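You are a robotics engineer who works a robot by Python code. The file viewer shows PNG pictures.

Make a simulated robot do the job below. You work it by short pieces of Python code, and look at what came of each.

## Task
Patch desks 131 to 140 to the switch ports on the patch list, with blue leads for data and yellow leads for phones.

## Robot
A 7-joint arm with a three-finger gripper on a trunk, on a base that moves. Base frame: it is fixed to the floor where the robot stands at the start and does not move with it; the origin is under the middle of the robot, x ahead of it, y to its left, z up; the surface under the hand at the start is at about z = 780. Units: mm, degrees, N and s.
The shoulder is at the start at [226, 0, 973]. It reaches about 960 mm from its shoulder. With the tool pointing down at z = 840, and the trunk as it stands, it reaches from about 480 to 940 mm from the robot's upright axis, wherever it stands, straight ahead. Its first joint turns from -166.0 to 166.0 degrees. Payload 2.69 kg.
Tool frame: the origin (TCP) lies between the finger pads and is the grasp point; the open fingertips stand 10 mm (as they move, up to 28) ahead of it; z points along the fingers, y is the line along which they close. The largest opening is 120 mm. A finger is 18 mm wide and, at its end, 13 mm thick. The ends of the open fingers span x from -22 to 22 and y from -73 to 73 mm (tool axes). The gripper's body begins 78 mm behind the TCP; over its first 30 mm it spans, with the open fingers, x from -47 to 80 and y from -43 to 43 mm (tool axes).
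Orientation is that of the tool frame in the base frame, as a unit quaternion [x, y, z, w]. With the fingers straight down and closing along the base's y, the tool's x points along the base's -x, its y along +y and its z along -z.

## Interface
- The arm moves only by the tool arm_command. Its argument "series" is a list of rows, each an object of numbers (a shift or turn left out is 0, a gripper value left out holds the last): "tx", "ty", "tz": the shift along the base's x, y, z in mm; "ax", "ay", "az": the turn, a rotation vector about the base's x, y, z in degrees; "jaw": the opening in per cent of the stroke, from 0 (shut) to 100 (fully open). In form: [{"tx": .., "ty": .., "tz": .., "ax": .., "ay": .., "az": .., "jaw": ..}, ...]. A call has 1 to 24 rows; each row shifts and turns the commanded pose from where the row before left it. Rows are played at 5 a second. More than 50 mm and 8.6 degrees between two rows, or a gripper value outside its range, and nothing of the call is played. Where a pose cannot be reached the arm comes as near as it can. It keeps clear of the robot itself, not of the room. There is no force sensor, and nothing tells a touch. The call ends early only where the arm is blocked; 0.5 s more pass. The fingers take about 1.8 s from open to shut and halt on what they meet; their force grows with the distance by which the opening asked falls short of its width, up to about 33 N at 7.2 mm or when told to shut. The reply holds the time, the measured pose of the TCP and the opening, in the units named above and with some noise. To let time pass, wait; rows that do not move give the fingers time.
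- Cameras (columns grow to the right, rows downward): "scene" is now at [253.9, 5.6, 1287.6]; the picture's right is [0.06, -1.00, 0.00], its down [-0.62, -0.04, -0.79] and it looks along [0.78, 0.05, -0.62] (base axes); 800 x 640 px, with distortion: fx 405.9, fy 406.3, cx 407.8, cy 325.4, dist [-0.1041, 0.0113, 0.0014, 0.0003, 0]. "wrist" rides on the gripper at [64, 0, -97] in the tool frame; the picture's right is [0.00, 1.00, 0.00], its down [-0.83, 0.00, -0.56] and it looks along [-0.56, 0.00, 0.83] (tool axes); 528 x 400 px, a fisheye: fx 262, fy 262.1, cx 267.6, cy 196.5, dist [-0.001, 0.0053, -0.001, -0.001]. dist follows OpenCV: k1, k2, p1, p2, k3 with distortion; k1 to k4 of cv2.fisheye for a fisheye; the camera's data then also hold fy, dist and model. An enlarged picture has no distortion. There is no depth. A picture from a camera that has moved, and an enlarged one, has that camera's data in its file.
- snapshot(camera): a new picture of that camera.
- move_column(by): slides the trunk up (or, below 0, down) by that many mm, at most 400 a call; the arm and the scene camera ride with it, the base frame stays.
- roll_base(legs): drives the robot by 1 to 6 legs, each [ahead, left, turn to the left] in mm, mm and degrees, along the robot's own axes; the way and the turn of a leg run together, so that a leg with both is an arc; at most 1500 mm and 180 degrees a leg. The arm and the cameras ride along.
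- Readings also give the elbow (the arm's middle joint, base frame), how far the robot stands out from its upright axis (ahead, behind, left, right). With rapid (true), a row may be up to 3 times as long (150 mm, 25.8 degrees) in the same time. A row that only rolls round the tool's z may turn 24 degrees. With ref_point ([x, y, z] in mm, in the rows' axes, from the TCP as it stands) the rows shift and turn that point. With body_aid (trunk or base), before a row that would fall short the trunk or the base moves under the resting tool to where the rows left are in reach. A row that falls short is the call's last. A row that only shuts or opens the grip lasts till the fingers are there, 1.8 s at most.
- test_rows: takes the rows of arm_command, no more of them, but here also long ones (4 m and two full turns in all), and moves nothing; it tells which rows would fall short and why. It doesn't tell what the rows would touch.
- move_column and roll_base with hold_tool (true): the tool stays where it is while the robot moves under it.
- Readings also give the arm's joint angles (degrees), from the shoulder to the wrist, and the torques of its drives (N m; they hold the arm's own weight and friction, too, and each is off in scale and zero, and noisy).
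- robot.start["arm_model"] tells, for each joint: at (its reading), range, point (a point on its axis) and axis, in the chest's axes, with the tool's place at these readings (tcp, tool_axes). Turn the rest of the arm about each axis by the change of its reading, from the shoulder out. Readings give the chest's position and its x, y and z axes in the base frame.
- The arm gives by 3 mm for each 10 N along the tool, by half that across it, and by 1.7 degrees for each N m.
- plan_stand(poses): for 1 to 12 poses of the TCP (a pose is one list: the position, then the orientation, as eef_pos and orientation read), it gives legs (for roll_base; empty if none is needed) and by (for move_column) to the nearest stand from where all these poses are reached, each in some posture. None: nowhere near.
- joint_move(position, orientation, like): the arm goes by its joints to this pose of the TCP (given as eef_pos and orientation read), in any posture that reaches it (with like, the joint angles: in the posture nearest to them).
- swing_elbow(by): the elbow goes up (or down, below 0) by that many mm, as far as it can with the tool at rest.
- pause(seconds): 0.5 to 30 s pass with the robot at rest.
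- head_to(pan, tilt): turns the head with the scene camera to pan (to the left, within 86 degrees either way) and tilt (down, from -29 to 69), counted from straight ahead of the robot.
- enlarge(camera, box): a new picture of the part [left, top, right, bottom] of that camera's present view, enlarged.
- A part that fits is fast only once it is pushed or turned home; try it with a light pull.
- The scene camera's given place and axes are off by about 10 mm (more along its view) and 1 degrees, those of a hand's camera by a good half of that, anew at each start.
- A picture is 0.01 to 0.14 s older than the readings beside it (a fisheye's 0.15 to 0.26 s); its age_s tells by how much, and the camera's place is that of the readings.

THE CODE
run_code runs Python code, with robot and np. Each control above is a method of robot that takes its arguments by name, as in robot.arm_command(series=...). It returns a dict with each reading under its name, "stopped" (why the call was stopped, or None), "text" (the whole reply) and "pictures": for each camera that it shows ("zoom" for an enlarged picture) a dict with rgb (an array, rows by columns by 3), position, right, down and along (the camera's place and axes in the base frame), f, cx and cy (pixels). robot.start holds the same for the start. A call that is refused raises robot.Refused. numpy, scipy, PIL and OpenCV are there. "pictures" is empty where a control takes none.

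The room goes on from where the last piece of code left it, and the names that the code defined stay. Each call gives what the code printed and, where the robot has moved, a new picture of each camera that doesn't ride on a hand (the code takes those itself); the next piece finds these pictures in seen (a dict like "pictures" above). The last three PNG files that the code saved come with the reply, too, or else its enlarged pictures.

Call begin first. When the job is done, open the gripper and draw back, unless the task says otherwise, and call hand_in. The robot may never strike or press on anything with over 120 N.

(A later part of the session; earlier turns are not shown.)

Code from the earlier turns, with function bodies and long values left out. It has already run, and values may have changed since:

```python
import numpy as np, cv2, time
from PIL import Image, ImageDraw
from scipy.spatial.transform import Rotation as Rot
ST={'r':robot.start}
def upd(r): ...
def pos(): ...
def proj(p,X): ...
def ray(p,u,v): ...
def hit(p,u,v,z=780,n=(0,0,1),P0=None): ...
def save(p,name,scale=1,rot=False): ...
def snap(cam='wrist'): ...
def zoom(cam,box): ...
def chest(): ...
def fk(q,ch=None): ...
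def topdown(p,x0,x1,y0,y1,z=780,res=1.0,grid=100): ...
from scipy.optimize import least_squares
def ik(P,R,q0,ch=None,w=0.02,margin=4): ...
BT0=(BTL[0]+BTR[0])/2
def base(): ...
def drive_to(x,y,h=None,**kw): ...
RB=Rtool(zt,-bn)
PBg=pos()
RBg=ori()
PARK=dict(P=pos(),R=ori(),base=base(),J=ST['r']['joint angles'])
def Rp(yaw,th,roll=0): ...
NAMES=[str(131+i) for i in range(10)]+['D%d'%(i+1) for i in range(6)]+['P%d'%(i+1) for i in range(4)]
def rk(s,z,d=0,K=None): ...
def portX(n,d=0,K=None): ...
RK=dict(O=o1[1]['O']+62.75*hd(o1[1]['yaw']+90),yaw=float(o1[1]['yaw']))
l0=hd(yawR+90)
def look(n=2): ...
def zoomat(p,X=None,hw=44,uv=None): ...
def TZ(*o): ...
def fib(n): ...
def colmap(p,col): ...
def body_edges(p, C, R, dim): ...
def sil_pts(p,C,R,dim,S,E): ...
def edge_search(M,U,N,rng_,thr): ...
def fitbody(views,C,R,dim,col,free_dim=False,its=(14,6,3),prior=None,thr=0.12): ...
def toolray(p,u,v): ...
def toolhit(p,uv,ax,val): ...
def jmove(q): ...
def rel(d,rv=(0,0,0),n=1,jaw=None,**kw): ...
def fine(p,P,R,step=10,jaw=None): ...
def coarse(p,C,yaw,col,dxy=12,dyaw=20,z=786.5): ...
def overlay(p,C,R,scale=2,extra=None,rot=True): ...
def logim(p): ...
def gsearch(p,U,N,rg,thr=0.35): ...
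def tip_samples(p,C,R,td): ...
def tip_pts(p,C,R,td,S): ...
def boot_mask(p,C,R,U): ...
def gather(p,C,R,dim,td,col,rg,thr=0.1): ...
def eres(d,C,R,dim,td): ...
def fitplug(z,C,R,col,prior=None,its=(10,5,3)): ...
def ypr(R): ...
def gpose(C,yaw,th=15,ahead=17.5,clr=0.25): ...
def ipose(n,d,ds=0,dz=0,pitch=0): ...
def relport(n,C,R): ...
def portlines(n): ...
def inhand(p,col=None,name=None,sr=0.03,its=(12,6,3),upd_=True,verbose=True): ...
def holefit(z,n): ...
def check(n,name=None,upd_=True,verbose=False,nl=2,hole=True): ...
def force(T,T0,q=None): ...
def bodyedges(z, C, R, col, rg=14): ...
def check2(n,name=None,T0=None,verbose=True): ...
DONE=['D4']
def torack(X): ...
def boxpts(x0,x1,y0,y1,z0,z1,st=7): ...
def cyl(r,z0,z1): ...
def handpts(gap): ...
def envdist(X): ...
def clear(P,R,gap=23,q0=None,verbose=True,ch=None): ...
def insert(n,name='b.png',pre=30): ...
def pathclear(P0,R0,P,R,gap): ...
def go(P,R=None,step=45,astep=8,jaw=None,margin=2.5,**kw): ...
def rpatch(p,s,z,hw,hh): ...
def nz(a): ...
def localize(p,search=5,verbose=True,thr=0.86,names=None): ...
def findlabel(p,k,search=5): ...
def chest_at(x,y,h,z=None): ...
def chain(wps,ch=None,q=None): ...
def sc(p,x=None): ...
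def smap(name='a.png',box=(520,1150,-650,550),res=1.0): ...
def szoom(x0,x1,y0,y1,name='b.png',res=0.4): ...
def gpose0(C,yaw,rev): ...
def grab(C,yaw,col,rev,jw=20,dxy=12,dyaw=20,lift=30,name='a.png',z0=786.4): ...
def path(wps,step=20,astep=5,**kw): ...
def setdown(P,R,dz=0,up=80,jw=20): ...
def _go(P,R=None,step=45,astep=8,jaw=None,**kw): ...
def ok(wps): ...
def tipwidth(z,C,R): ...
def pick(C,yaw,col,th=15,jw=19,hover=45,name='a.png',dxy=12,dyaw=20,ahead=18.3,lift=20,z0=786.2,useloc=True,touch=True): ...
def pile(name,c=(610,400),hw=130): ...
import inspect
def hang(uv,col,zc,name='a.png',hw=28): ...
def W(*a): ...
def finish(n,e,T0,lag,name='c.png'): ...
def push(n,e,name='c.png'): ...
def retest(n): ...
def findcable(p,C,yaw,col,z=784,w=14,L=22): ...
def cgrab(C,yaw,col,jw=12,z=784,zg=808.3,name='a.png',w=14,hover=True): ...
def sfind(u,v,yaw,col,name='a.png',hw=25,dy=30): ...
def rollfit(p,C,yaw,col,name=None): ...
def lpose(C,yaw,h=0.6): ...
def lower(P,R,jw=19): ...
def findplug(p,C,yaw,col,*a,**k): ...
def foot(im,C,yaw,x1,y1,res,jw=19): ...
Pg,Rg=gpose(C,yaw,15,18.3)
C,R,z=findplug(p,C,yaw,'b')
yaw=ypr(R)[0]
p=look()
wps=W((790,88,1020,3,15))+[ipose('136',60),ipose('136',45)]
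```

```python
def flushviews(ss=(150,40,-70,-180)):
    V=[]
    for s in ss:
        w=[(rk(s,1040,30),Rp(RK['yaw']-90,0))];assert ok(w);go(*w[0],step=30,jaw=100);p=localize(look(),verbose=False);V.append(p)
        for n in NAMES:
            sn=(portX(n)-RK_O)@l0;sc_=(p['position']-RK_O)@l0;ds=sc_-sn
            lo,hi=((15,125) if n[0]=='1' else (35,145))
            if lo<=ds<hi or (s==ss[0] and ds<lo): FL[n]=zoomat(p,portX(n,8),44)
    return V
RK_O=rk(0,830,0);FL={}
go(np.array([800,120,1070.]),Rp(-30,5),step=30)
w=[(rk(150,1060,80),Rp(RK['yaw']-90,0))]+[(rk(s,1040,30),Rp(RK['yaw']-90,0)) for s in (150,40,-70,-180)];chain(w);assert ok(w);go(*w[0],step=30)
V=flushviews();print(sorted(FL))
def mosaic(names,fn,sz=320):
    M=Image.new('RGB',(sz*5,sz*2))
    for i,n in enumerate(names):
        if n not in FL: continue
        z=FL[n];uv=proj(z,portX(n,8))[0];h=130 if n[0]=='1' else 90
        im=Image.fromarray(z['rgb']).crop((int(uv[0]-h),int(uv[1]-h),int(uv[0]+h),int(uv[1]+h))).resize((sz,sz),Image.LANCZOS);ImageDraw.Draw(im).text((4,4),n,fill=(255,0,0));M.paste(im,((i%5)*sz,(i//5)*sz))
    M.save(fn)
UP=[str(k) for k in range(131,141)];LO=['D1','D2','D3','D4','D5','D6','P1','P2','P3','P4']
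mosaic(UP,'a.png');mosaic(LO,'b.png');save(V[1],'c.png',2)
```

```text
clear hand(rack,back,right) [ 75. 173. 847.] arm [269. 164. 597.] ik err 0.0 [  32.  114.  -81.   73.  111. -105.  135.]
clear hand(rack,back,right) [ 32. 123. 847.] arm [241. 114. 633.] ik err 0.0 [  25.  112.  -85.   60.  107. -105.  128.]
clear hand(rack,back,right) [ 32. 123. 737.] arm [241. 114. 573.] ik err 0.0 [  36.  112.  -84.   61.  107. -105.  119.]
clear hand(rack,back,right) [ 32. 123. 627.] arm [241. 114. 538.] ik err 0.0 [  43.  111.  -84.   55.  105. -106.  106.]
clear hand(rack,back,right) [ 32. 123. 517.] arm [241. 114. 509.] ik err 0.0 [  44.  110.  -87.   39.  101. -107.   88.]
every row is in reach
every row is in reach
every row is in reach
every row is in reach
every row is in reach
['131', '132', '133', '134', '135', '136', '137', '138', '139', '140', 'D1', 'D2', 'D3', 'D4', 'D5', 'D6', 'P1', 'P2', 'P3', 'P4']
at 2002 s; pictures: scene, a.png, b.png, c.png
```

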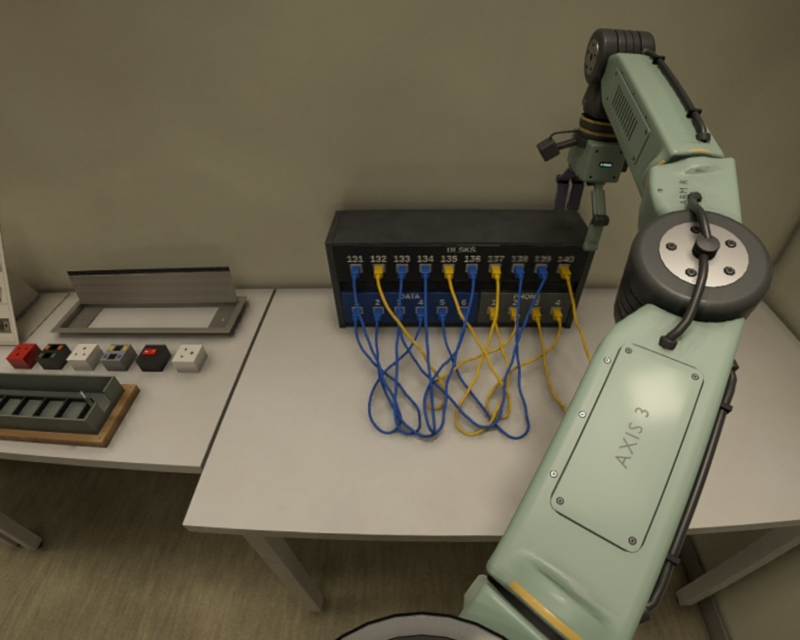

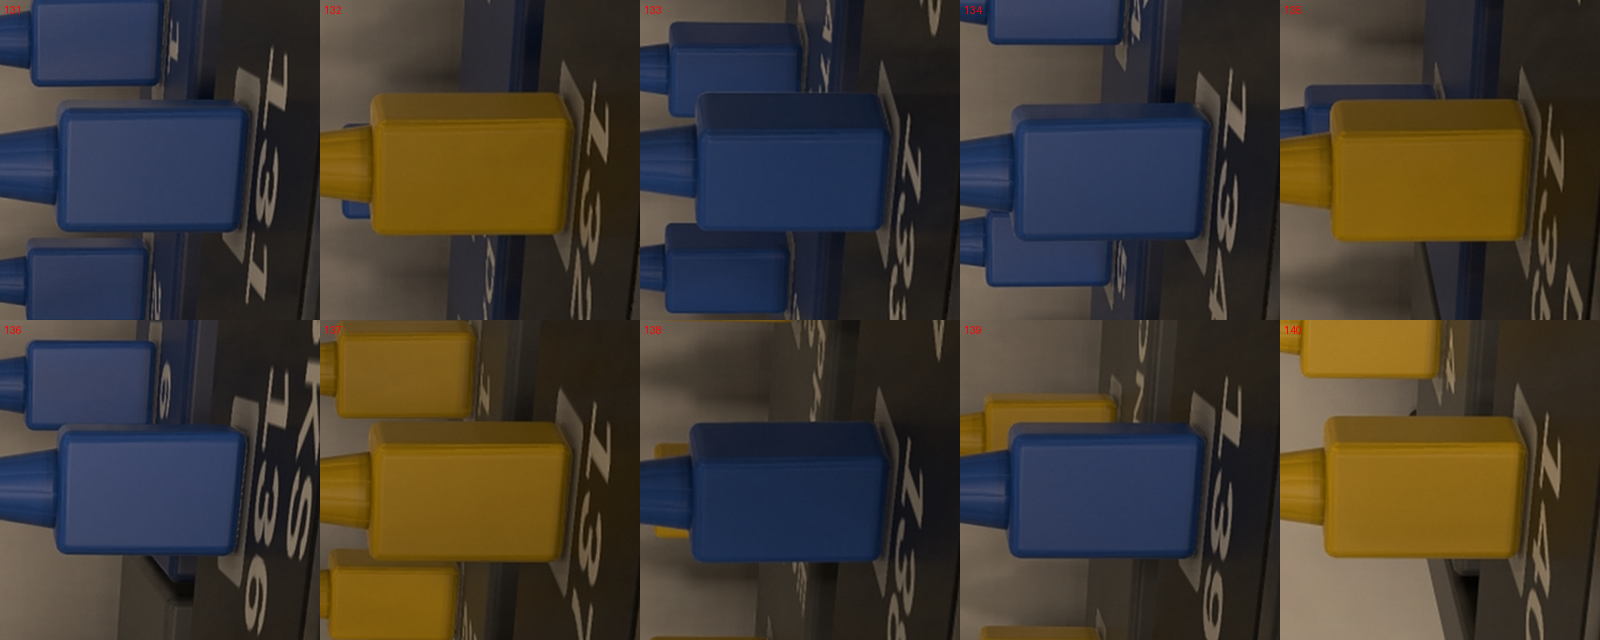

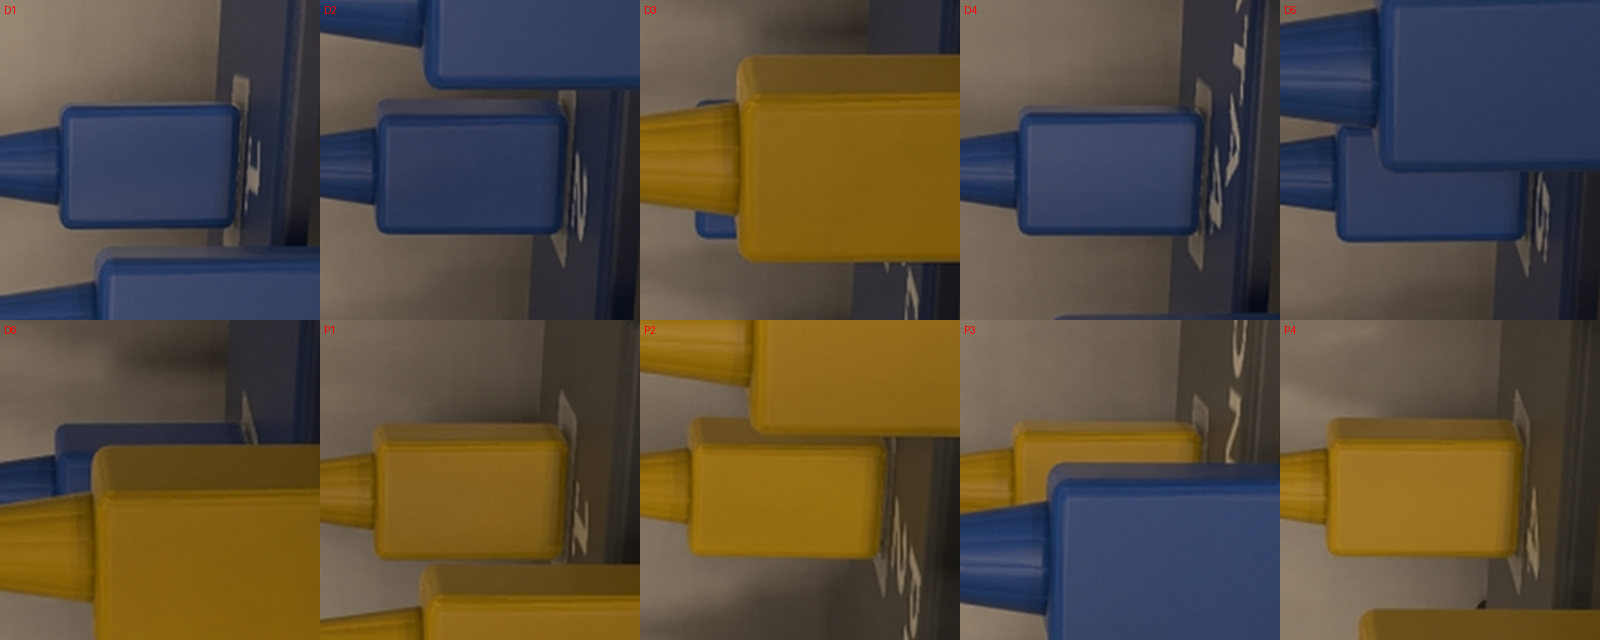

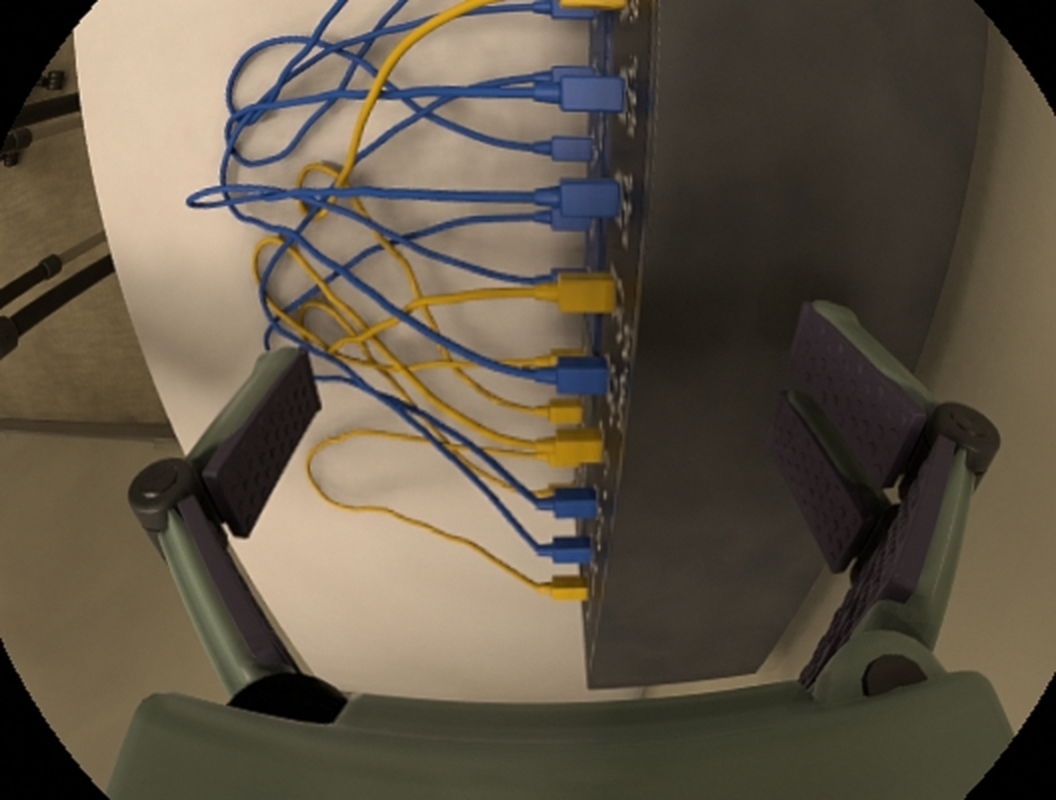

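```python
wps=[(rk(-200,1080,130),Rp(-60,5))]+W((780,-260,1120,0,20));chain(wps);assert ok(wps);path(wps,step=35,jaw=45)
S=smap('a.png');szoom(620,980,-220,380,'b.png',0.5)
for k in ['BT0','bu','bf','bn','bd','zt','PB','PBg','PARK']: print(k,globals().get(k))
print(RB.as_quat(),RBg.as_quat())
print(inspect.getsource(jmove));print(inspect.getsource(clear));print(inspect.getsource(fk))
print(ST['r']['joint angles'],{k:v for k,v in ST['r'].items() if k not in('text','pictures')})
```

```text
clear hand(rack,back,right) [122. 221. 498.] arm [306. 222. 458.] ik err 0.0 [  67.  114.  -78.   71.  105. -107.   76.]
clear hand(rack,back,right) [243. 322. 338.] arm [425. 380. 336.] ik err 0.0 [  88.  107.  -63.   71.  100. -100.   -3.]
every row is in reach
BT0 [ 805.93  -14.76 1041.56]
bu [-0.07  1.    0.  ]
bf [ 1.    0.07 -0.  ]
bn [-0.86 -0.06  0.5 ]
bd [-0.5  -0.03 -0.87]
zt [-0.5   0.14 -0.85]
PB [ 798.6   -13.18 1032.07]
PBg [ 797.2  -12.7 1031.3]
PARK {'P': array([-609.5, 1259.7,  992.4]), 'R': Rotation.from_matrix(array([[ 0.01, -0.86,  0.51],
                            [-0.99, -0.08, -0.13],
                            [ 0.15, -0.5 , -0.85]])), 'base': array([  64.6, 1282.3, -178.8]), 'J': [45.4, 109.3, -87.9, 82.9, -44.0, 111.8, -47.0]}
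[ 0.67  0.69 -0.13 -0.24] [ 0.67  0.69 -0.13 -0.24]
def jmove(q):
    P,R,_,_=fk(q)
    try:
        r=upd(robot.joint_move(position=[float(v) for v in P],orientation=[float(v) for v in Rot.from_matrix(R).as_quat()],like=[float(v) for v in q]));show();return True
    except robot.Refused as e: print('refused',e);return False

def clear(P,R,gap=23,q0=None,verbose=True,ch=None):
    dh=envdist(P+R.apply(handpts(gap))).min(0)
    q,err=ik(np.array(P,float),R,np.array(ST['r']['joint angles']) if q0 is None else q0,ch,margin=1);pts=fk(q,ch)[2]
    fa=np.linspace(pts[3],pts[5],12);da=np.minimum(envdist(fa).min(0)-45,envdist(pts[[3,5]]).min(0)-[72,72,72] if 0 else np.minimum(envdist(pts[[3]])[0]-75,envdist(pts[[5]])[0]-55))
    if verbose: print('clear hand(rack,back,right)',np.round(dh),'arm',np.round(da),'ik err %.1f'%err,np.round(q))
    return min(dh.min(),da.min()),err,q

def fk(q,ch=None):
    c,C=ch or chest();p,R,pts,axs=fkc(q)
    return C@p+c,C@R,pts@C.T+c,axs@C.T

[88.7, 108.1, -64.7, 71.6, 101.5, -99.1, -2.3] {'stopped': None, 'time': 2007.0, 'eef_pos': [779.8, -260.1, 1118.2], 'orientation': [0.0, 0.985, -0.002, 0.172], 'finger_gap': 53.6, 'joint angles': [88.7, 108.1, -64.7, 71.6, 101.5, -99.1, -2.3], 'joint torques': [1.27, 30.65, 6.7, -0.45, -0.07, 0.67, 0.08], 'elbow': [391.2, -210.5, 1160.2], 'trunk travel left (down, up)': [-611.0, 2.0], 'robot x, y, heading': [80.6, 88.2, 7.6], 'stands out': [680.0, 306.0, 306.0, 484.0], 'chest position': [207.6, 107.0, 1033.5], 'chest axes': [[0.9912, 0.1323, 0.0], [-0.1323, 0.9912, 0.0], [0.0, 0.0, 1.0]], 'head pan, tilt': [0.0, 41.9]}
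at 2007 s; pictures: scene, a.png, b.png
```

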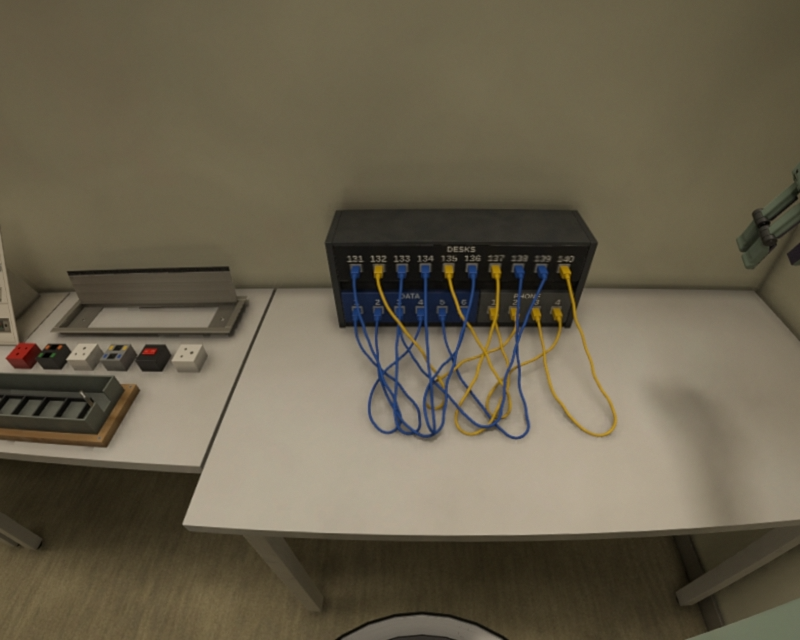

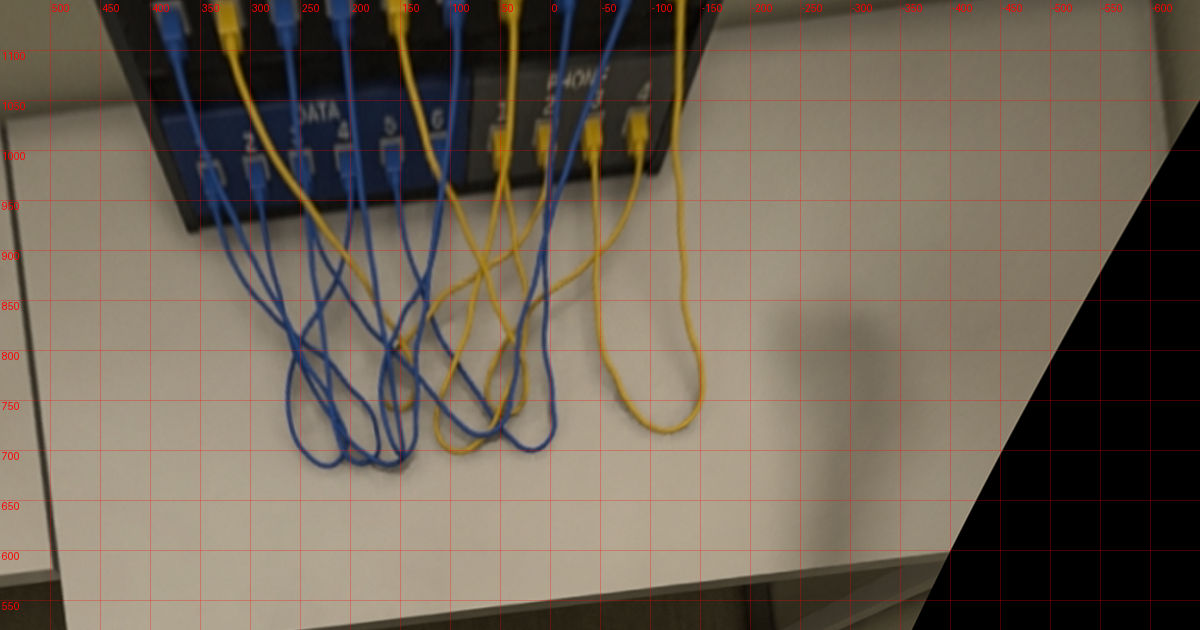

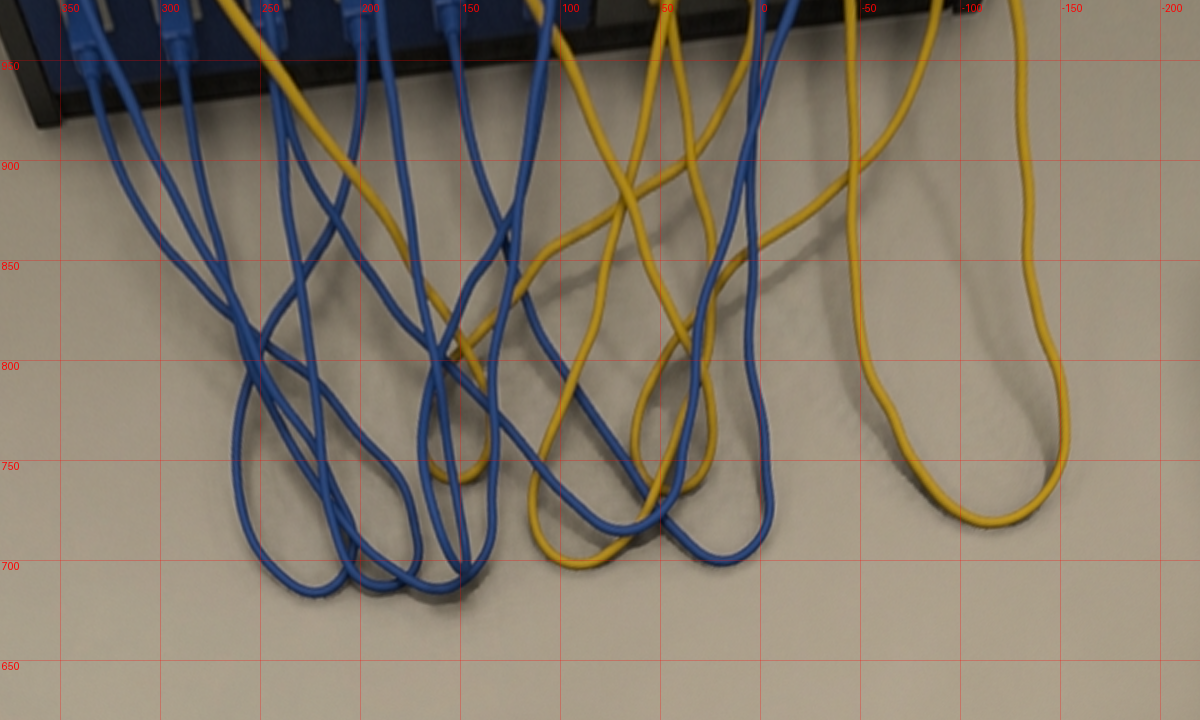

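```python
am=robot.start['arm_model'];print([j['range'] for j in (am['joints'] if isinstance(am,dict) and 'joints' in am else am)] if True else 0)
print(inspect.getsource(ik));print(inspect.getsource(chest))
def chest_at(x,y,h,z=1033.5):
    b=base();c,Cm=chest();off=Rot.from_euler('z',-b[2],degrees=True).apply(c-[b[0],b[1],0]);Rh=Rot.from_euler('z',h,degrees=True);o=Rh.apply(off)+[x,y,0];o[2]=z
    return o,Rh.as_matrix()
for nm,q0 in (('unflipped',[45,109,-88,83,-44,112,-47]),('flipped',[45,109,-88,83,136,-112,133])):
    print(nm)
    q,e=ik(PARK['P'],PARK['R'],np.array(q0,float),chest_at(*PARK['base']),margin=1);print(' park',q.round(),e)
    for bx,by in((110,-100),(60,-100),(110,-160)):
        q=np.array(q0,float);out=[]
        for dx,dz in((-190,50),(-190,0),(-110,0),(-30,0),(-30,60)):
            q,e=ik(PBg+[dx,0,dz],RBg,q,chest_at(bx,by,0),margin=1);out.append((q.round().astype(int).tolist(),round(float(e),1)))
        print(' ',bx,by,out)
```

```text
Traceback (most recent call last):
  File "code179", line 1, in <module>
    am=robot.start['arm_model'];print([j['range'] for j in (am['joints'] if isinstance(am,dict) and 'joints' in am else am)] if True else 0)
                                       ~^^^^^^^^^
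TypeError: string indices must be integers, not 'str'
at 2007 s; pictures: none, as the robot has not moved
```

```python
print(am)
def chest_at(x,y,h,z=1033.5):
    b=base();c,Cm=chest();off=Rot.from_euler('z',-b[2],degrees=True).apply(c-[b[0],b[1],0]);Rh=Rot.from_euler('z',h,degrees=True);o=Rh.apply(off)+[x,y,0];o[2]=z
    return o,Rh.as_matrix()
for nm,q0 in (('unflipped',[45,109,-88,83,-44,112,-47]),('flipped',[45,109,-88,83,136,-112,133])):
    print(nm)
    q,e=ik(PARK['P'],PARK['R'],np.array(q0,float),chest_at(*PARK['base']),margin=1);print(' park',q.round(),e)
    for bx,by in((110,-100),(60,-100),(110,-160)):
        q=np.array(q0,float);out=[]
        for dx,dz in((-190,50),(-190,0),(-110,0),(-30,0),(-30,60)):
            q,e=ik(PBg+[dx,0,dz],RBg,q,chest_at(bx,by,0),margin=1);out.append((q.round().astype(int).tolist(),round(float(e),1)))
        print(' ',bx,by,out)
```

```text
{'at': [70.94, 105.62, -55.07, 118.4, -57.74, 110.86, -121.45], 'range': [[-164.0, 164.0], [-66.0, 124.0], [-147.0, 147.0], [2.0, 147.0], [-164.0, 164.0], [-115.0, 115.0], [-172.0, 172.0]], 'point': [[100.0, 0.0, 100.0], [100.0, 0.0, 0.0], [134.0, -98.3, 29.1], [238.8, -313.1, 116.4], [316.9, -242.7, 175.1], [436.3, -47.7, 262.5], [436.4, -47.6, 192.5]], 'axis': [[0.0, 0.0, -1.0], [-0.9452, -0.3265, 0.0], [0.3144, -0.9103, 0.2692], [-0.6132, 0.0217, 0.7896], [0.4878, 0.7966, 0.357], [-0.8527, 0.5224, -0.0005], [0.0009, 0.0005, -1.0]], 'slides': [False, False, False, False, False, False, False], 'tcp': [436.5, -47.5, 27.1], 'tool_axes': [[-1.0, 0.0009, -0.0009], [0.0009, 1.0, 0.0005], [0.0009, 0.0005, -1.0]]}
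unflipped
 park [ 46. 109. -88.  83. -44. 112. -47.] 6.61500363197418e-05
  110 -100 [([58, 120, -69, 112, -23, 102, -26], 0.0), ([58, 117, -73, 117, -28, 98, -26], 0.0), ([49, 115, -80, 101, -33, 103, -32], 0.0), ([39, 113, -86, 83, -38, 110, -38], 0.0), ([38, 121, -88, 77, -31, 114, -41], 0.0)]
  60 -100 [([53, 120, -74, 102, -26, 106, -29], 0.0), ([53, 116, -78, 107, -31, 101, -30], 0.0), ([43, 114, -84, 91, -36, 107, -36], 0.0), ([32, 113, -91, 69, -40, 114, -45], 0.0), ([31, 123, -98, 66, -30, 114, -49], 12.3)]
  110 -160 [([49, 122, -72, 109, -22, 98, -21], 0.0), ([49, 119, -76, 114, -26, 93, -22], 0.0), ([41, 117, -83, 99, -31, 99, -28], 0.0), ([32, 114, -88, 81, -36, 107, -35], 0.0), ([30, 118, -86, 74, -33, 113, -34], 0.0)]
flipped
 park [  46.  109.  -88.   83.  136. -112.  133.] 6.498747089288803e-05
  110 -100 [([58, 120, -69, 112, 157, -102, 154], 0.0), ([58, 117, -74, 117, 152, -98, 154], 0.0), ([49, 115, -80, 101, 147, -103, 148], 0.0), ([39, 113, -86, 83, 142, -110, 142], 0.0), ([38, 121, -88, 77, 149, -114, 139], 0.0)]
  60 -100 [([53, 120, -75, 102, 154, -106, 151], 0.0), ([53, 116, -78, 107, 149, -101, 150], 0.0), ([43, 114, -84, 91, 144, -107, 144], 0.0), ([32, 113, -91, 69, 140, -114, 135], 0.0), ([31, 123, -98, 66, 150, -114, 131], 12.4)]
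  110 -160 [([49, 122, -72, 109, 158, -98, 159], 0.0), ([49, 119, -76, 114, 154, -93, 158], 0.0), ([41, 117, -83, 99, 149, -99, 152], 0.0), ([32, 114, -88, 81, 144, -107, 145], 0.0), ([30, 118, -86, 74, 147, -113, 146], 0.0)]
at 2007 s; pictures: none, as the robot has not moved
```

```python
def toW(P,R,b=None):
    b=base() if b is None else b;Rh=Rot.from_euler('z',b[2],degrees=True);return Rh.apply(P)+[b[0],b[1],0],Rh*R
def toB(P,R,b=None):
    b=base() if b is None else b;Rh=Rot.from_euler('z',-b[2],degrees=True);return Rh.apply(np.array(P)-[b[0],b[1],0]),Rh*R
Pk,Rk=toB(PARK['P'],PARK['R'],PARK['base']);print(Pk,Rk.as_matrix())
wps=[toW([680,-120,1100],Rp(-50,5)),toW([660,-40,1090],Rp(-90,0)),toW([640,-20,1085],Rk)];chain(wps);print(ok(wps))
```

```text
[674.43   8.48 992.4 ] [[ 0.02  0.86 -0.5 ]
 [ 0.99  0.06  0.14]
 [ 0.15 -0.5  -0.85]]
clear hand(rack,back,right) [178. 279. 653.] arm [351. 283. 474.] ik err 0.0 [  71.  123.  -73.   94.  120. -102.   81.]
clear hand(rack,back,right) [199. 300. 731.] arm [347. 291. 487.] ik err 0.0 [  66.  123.  -71.   99.  126. -101.  132.]
clear hand(rack,back,right) [209. 225. 725.] arm [266. 198. 522.] ik err 8.8 [  54.  123.  -88.   84.  148. -114.  128.]
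every row is in reach
True
at 2007 s; pictures: scene
```

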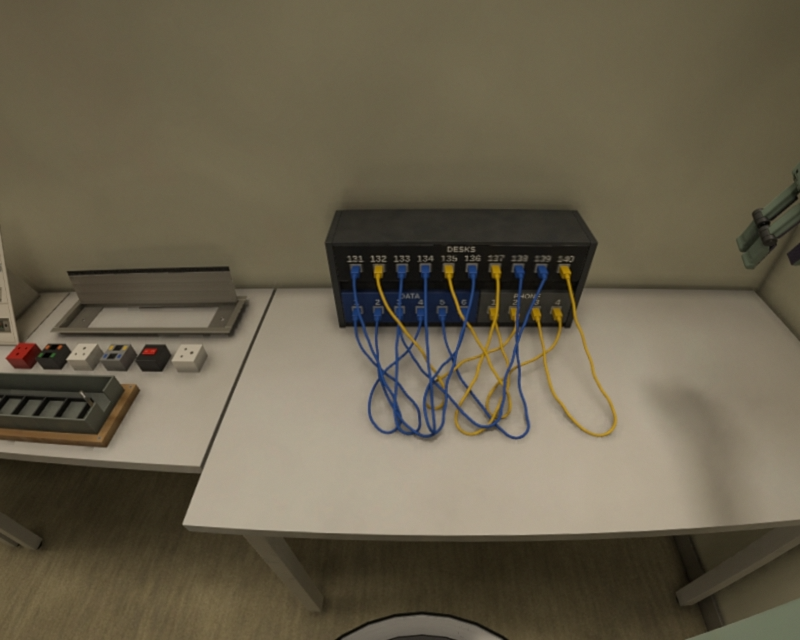

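```python
wps=[toW([680,-120,1100],Rp(-50,5)),toW([650,-60,1085],Rp(-90,0)),toW([610,-40,1075],Rk)];chain(wps);assert ok(wps);path(wps,step=35,astep=8)
print(ST['r']['joint angles'],ST['r']['stands out'],ST['r']['elbow'])
r=upd(robot.head_to(pan=85,tilt=35));save(snap('scene'),'a.png',1.4)
```

```text
clear hand(rack,back,right) [178. 279. 653.] arm [351. 283. 474.] ik err 0.0 [  71.  123.  -73.   94.  120. -102.   81.]
clear hand(rack,back,right) [206. 310. 711.] arm [348. 300. 477.] ik err 0.0 [  70.  123.  -71.  101.  126. -100.  130.]
clear hand(rack,back,right) [225. 255. 705.] arm [270. 222. 502.] ik err 0.4 [  60.  123.  -86.   90.  148. -114.  127.]
every row is in reach
[59.0, 120.3, -83.4, 89.3, 146.4, -115.3, 129.3] [790.0, 306.0, 306.0, 324.0] [527.3, -100.6, 1219.2]
at 2014 s; pictures: scene, a.png
```

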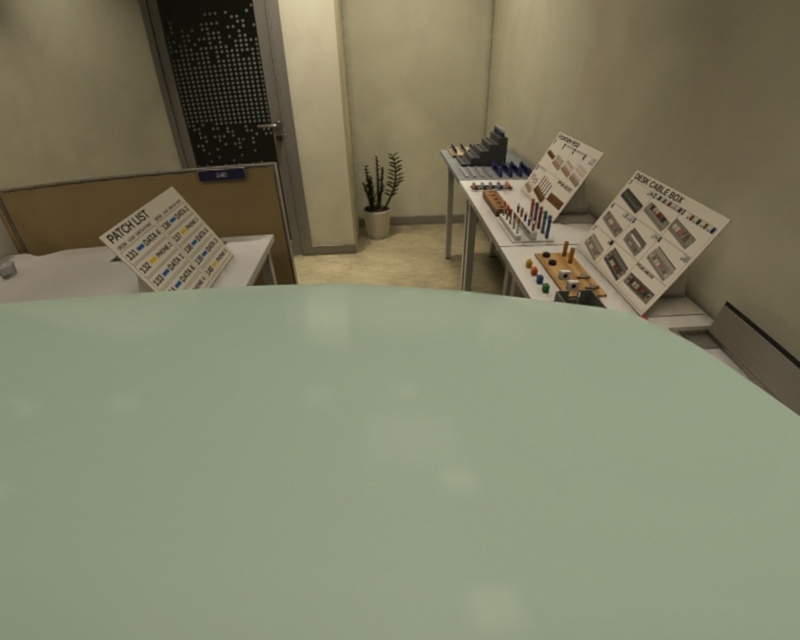

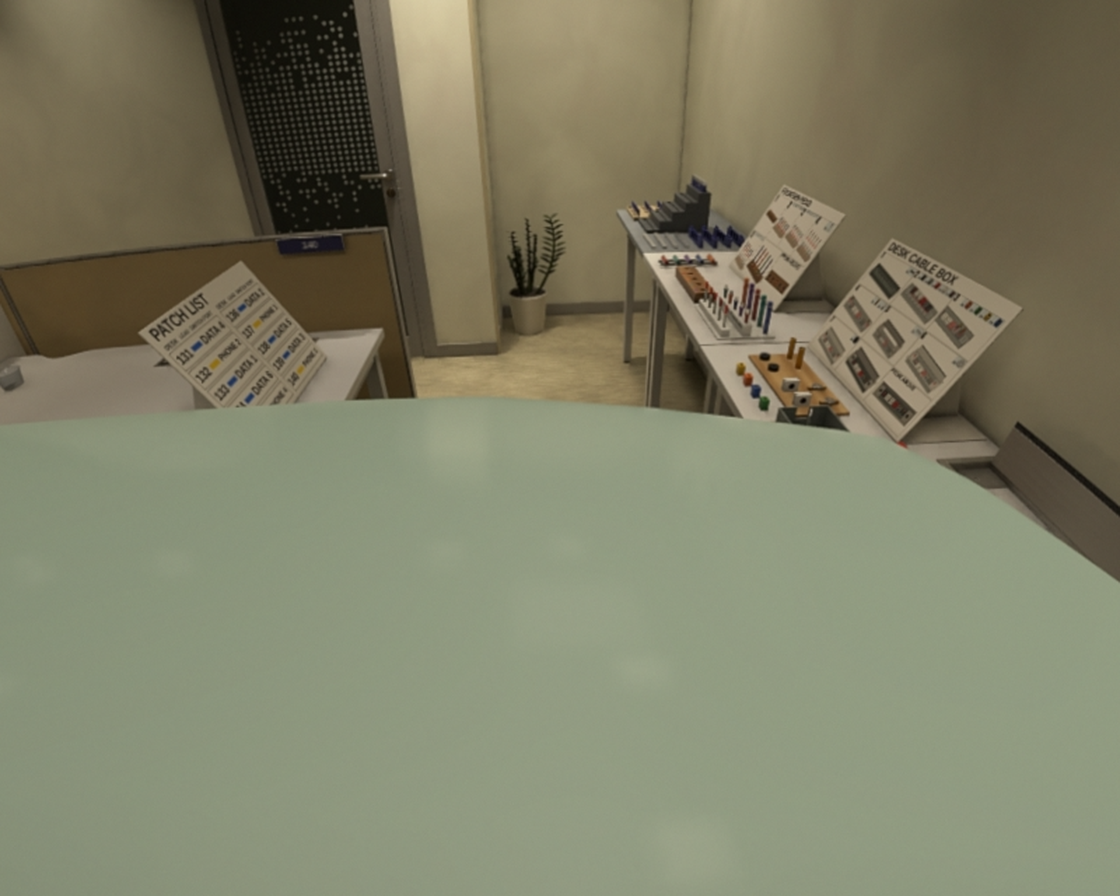

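```python
upd(robot.head_to(pan=0,tilt=42));drive_to(110,90,90);save(snap('scene'),'a.png',1.2)
drive_to(110,500,90);drive_to(90,930,90)
upd(robot.head_to(pan=25,tilt=30));print(pos(),base())
```

```text
base [114.8  89.5  89.4] []
base [108.3 504.7  89.9] []
base [ 90.2 928.9  89.7] []
[ 136.9 1539.5 1073.6] [ 90.2 929.4  89.7]
at 2028 s; pictures: scene, a.png
```

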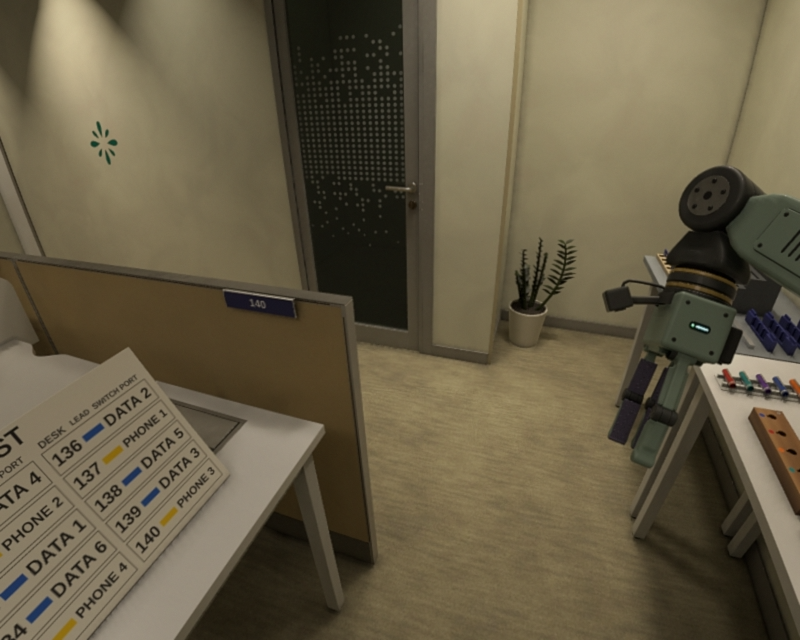

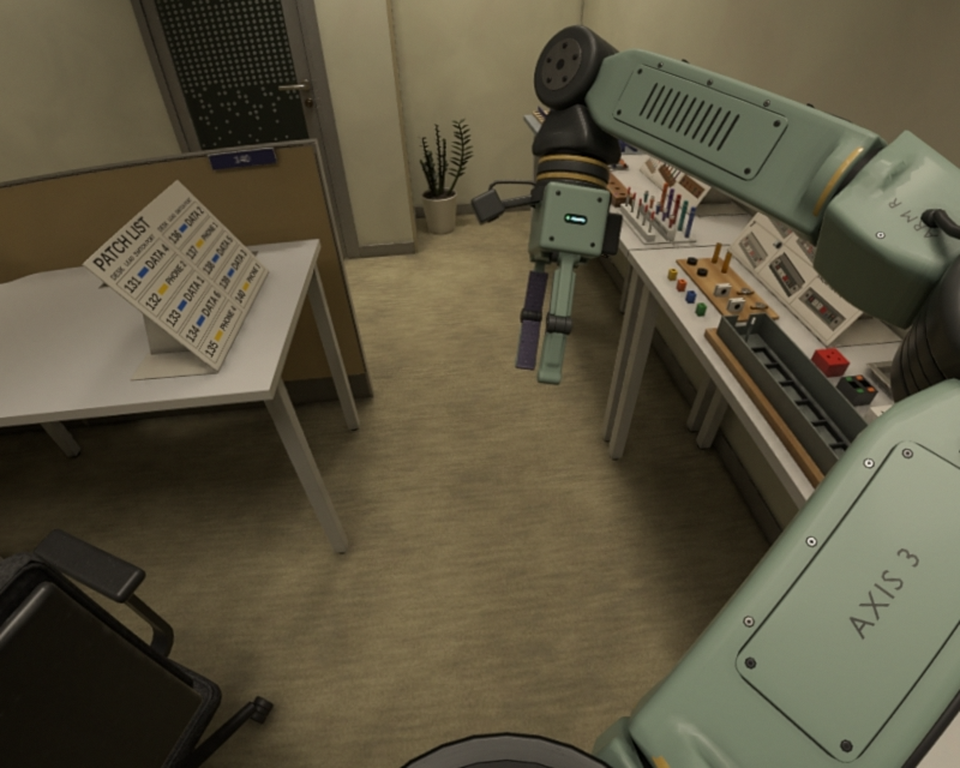

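```python
S=snap('scene');E=hit(S,375.,560.,0);print('partition end',E,np.linalg.norm(E[:2]-base()[:2]))
d=ray(S,350.,297.);t=np.linalg.norm(E[:2]-S['position'][:2])/np.linalg.norm(d[:2]);print('top',S['position']+t*d)
upd(robot.head_to(pan=62,tilt=35));S=snap('scene');save(S,'a.png',1.3)
```

```text
partition end [-369.38 1826.52    0.  ] 1007.9837608333206
top [-376.21 1822.05  994.12]
at 2030 s; pictures: scene, a.png
```

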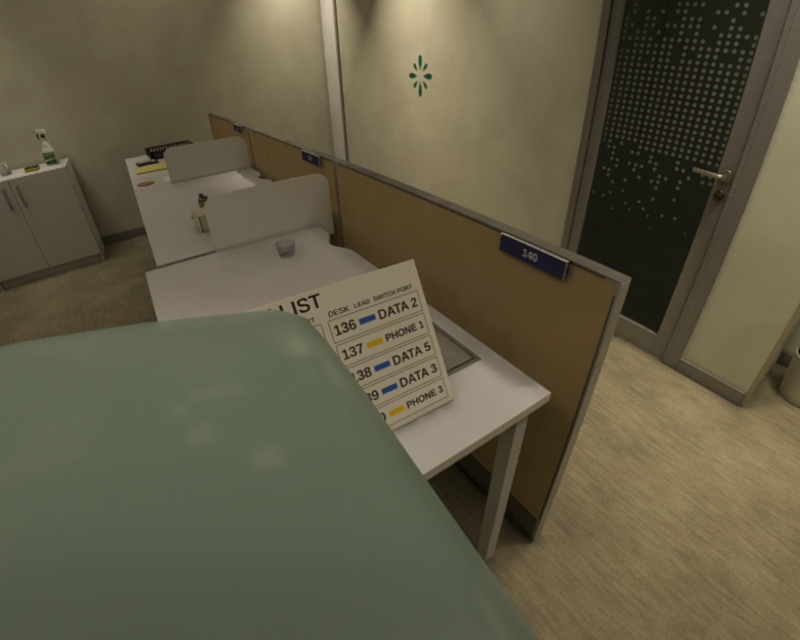

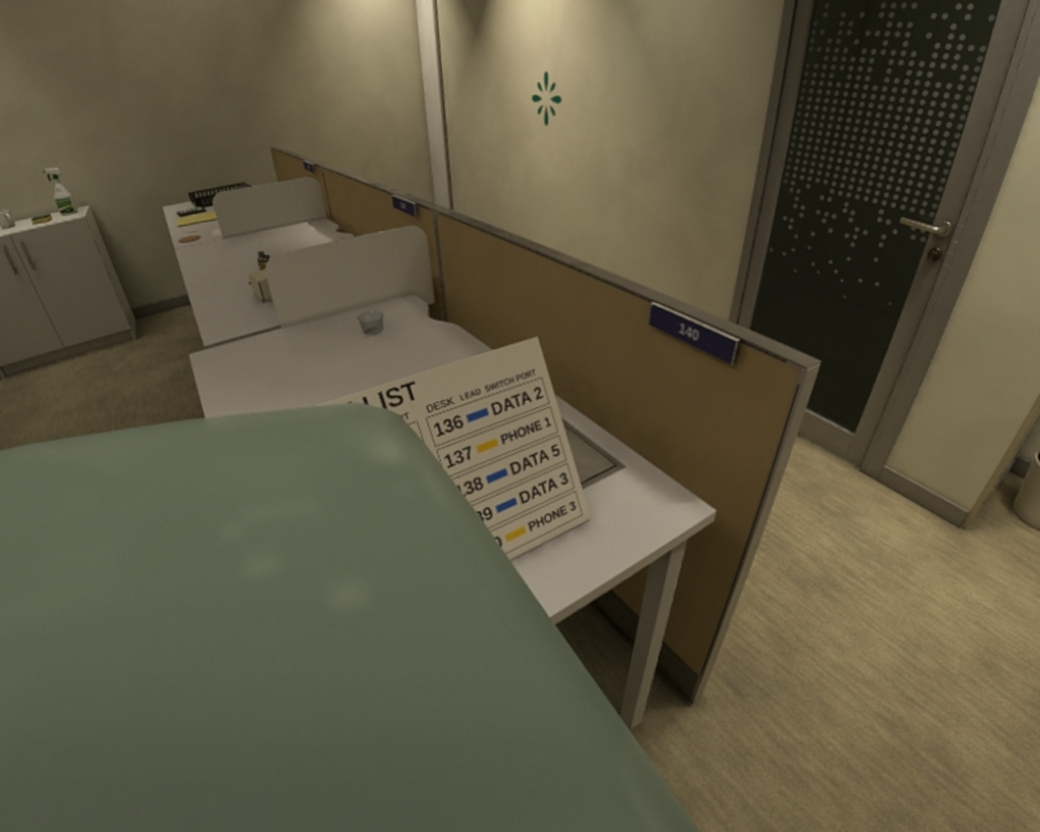

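```python
upd(robot.head_to(pan=0,tilt=42));drive_to(90,930,-178.8);print(pos())
wps=[(np.array([-690,930,1040.]),Rp(90,25))];print(ok(wps));
if ok(wps): _go(*wps[0],35,8,100)
p=look();save(p,'a.png',2,rot=True);save(zoomat(p,[-570,1150,800],110),'b.png',1.6,rot=True)
```

```text
base [ 93.2 925.8 179.6] []
[-519.2  974.  1075.3]
every row is in reach
True
every row is in reach
at 2038 s; pictures: scene, a.png, b.png
```

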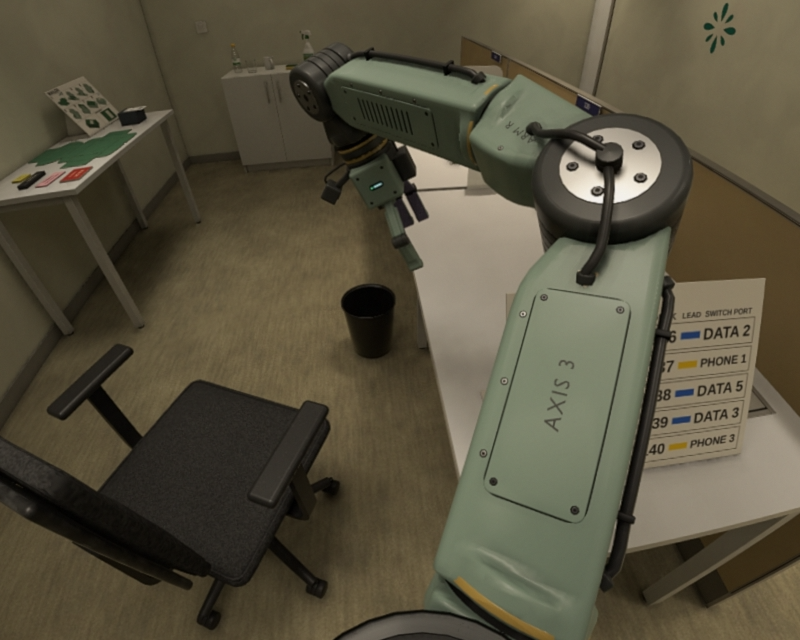

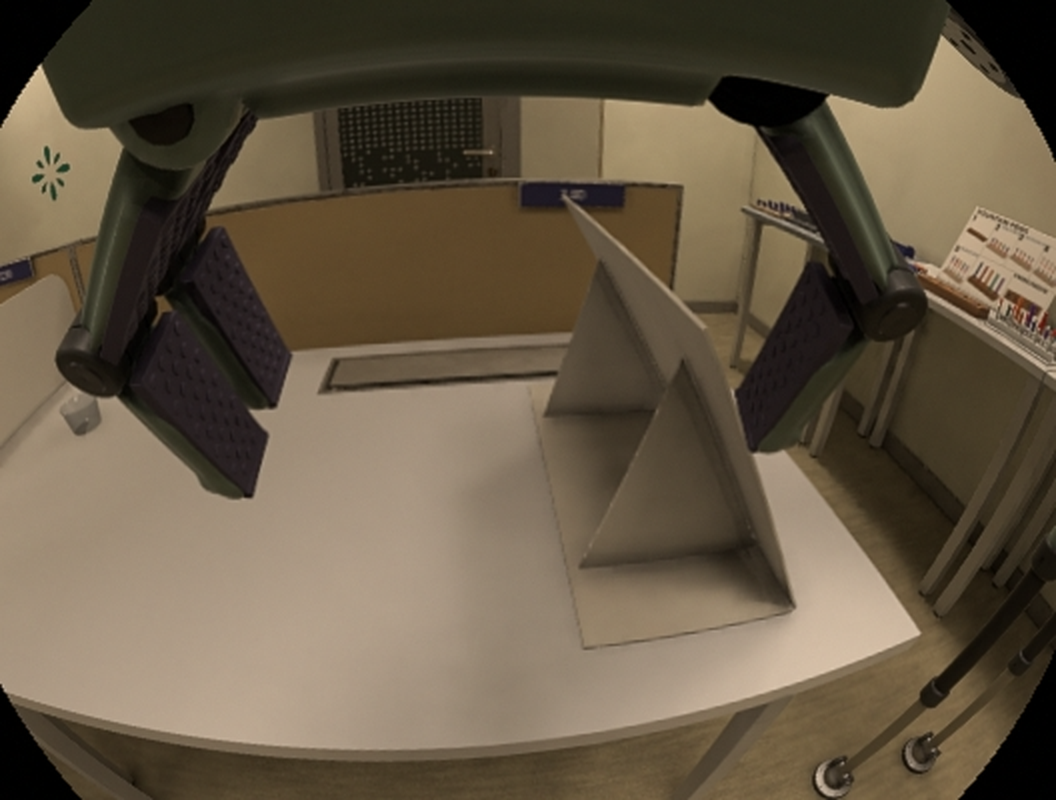

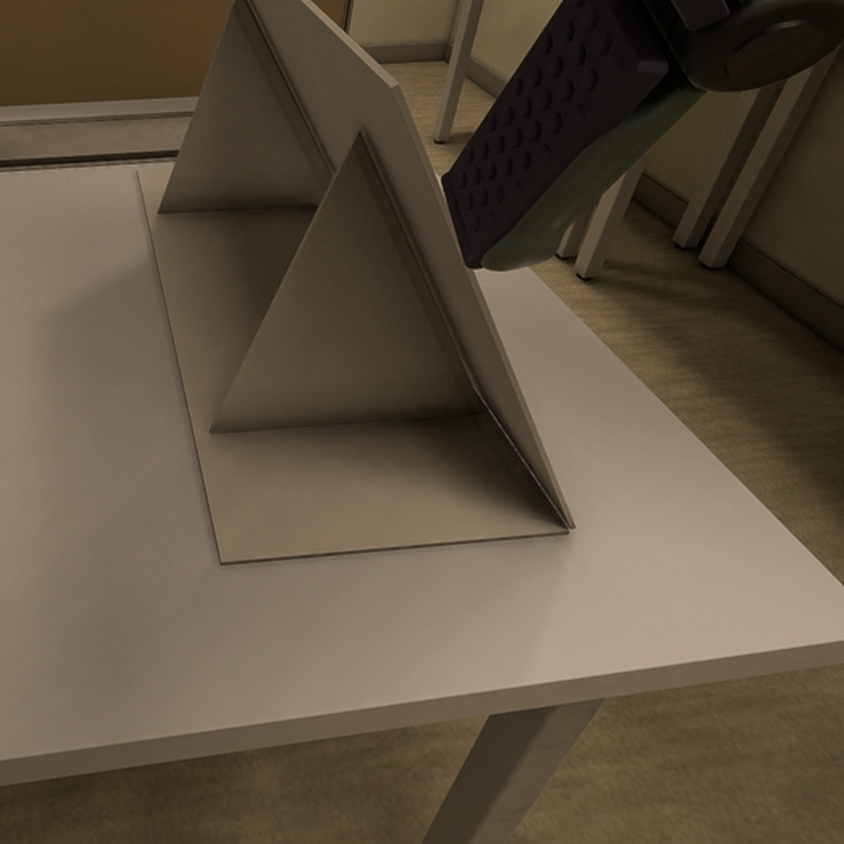

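```python
def hr(u,v,z): return hit(p,528-u/2,400-v/2,z)
for nm,(u,v) in dict(rearL=(586,647),frontL=(793,609),rearR=(529,387),gusL=(581,567),gusR=(544,415),gusLfront=(752,545),deskcorner=(919,633)).items(): print(nm,hr(u,v,742))
wps=[toW([610,-40,1075],Rk)];print(ok(wps));_go(*wps[0],35,8,45)
drive_to(75,1285,-178.8);print(pos(),base());upd(robot.head_to(pan=0,tilt=42))
```

```text
rearL [-638.46 1053.8   742.  ]
frontL [-450.25 1073.5   742.  ]
rearR [-680.31 1468.    742.  ]
gusL [-636.09 1139.61  742.  ]
gusR [-661.69 1394.69  742.  ]
gusLfront [-464.55 1156.    742.  ]
deskcorner [-327.86 1020.57  742.  ]
every row is in reach
True
base [  74.9 1289.4 -179.2] []
[-533.  1317.7 1073.4] [  74.9 1289.4 -179.2]
at 2045 s; pictures: scene
```

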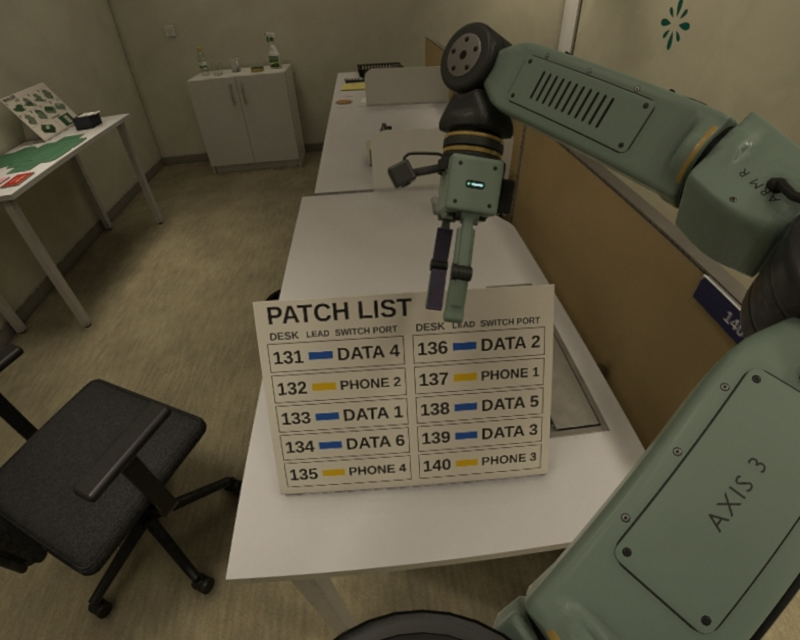

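```python
def corner_zoom(uvs,name='a.png',hw=14):
    Zs=[sc(zoom('scene',[u-hw,v-hw*.8,u+hw,v+hw*.8])) for u,v in uvs];M=Image.new('RGB',(800*2//1,640*2//1))
    for i,z in enumerate(Zs): M.paste(Image.fromarray(z['rgb']).resize((800,640)),((i%2)*800,(i//2)*640))
    M.resize((1000,800),Image.LANCZOS).save(name);return Zs
Zs=corner_zoom([(254,302),(554,284),(283,494),(548,473)]);print([z['rgb'].shape for z in Zs])
```

```text
[(640, 800, 3), (640, 800, 3), (640, 800, 3), (640, 800, 3)]
at 2045 s; pictures: a.png
```

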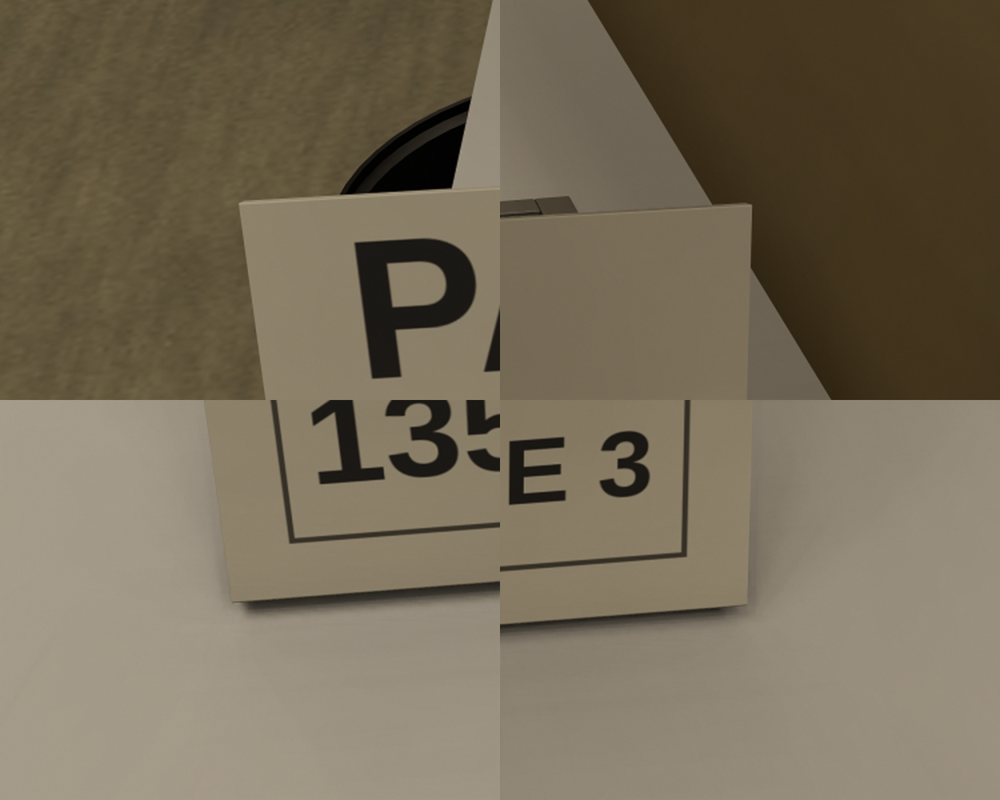

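```python
def bcorners(x):
    T=np.array(x[:3]);R=Rot.from_euler('ZYX',[x[3],x[4] if len(x)>4 else 0,x[5] if len(x)>5 else 0],degrees=True)
    u=R.apply([0,1,0]);d=R.apply([-0.5,0,-np.sqrt(.75)]);return np.array([T+210*u,T-210*u,T+210*u+300*d,T-210*u+300*d])
def bfit(Zs,px,x0,free=False):
    UV=[np.array([(u%500)*1.6,(v%400)*1.6]) for u,v in px]
    f=lambda x:np.concatenate([proj(z,c)[0]-uv for z,c,uv in zip(Zs,bcorners(x),UV)])
    s=least_squares(f,x0);print(s.x,'res px',s.fun.round(1));return s.x
px=[(239,204),(752,205),(232,602),(747,604)]
xb=bfit(Zs,px,[-615,1260,1001,185.]);bfit(Zs,px,[-615,1260,1001,185.,0,0])
R0b=Rot.from_euler('z',3.93,degrees=True);gl=R0b.inv().apply(PBg-BT0);Rl=R0b.inv()*RBg;print('grip in board frame',gl)
Rb=Rot.from_euler('z',xb[3],degrees=True);Pg=xb[:3]+Rb.apply(gl);Rg=Rb*Rl;print(Pg,PARK['P'],(Rg*PARK['R'].inv()).as_rotvec(degrees=True))
```

```text
[-617.92 1262.27 1005.54  185.38] res px [ 2.6 -3.4  2.3  1.8 -1.8  4.7 -3.8 -3. ]
[-617.88 1261.4  1005.46  185.09   -0.01   -0.32] res px [-0.2 -0.3  0.1 -0.3  0.7  0.3 -0.5  0.4]
grip in board frame [ -8.57   2.66 -10.26]
[-609.13 1260.43  995.28] [-609.5 1259.7  992.4] [ 0.01 -0.08  0.2 ]
at 2045 s; pictures: none, as the robot has not moved
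```

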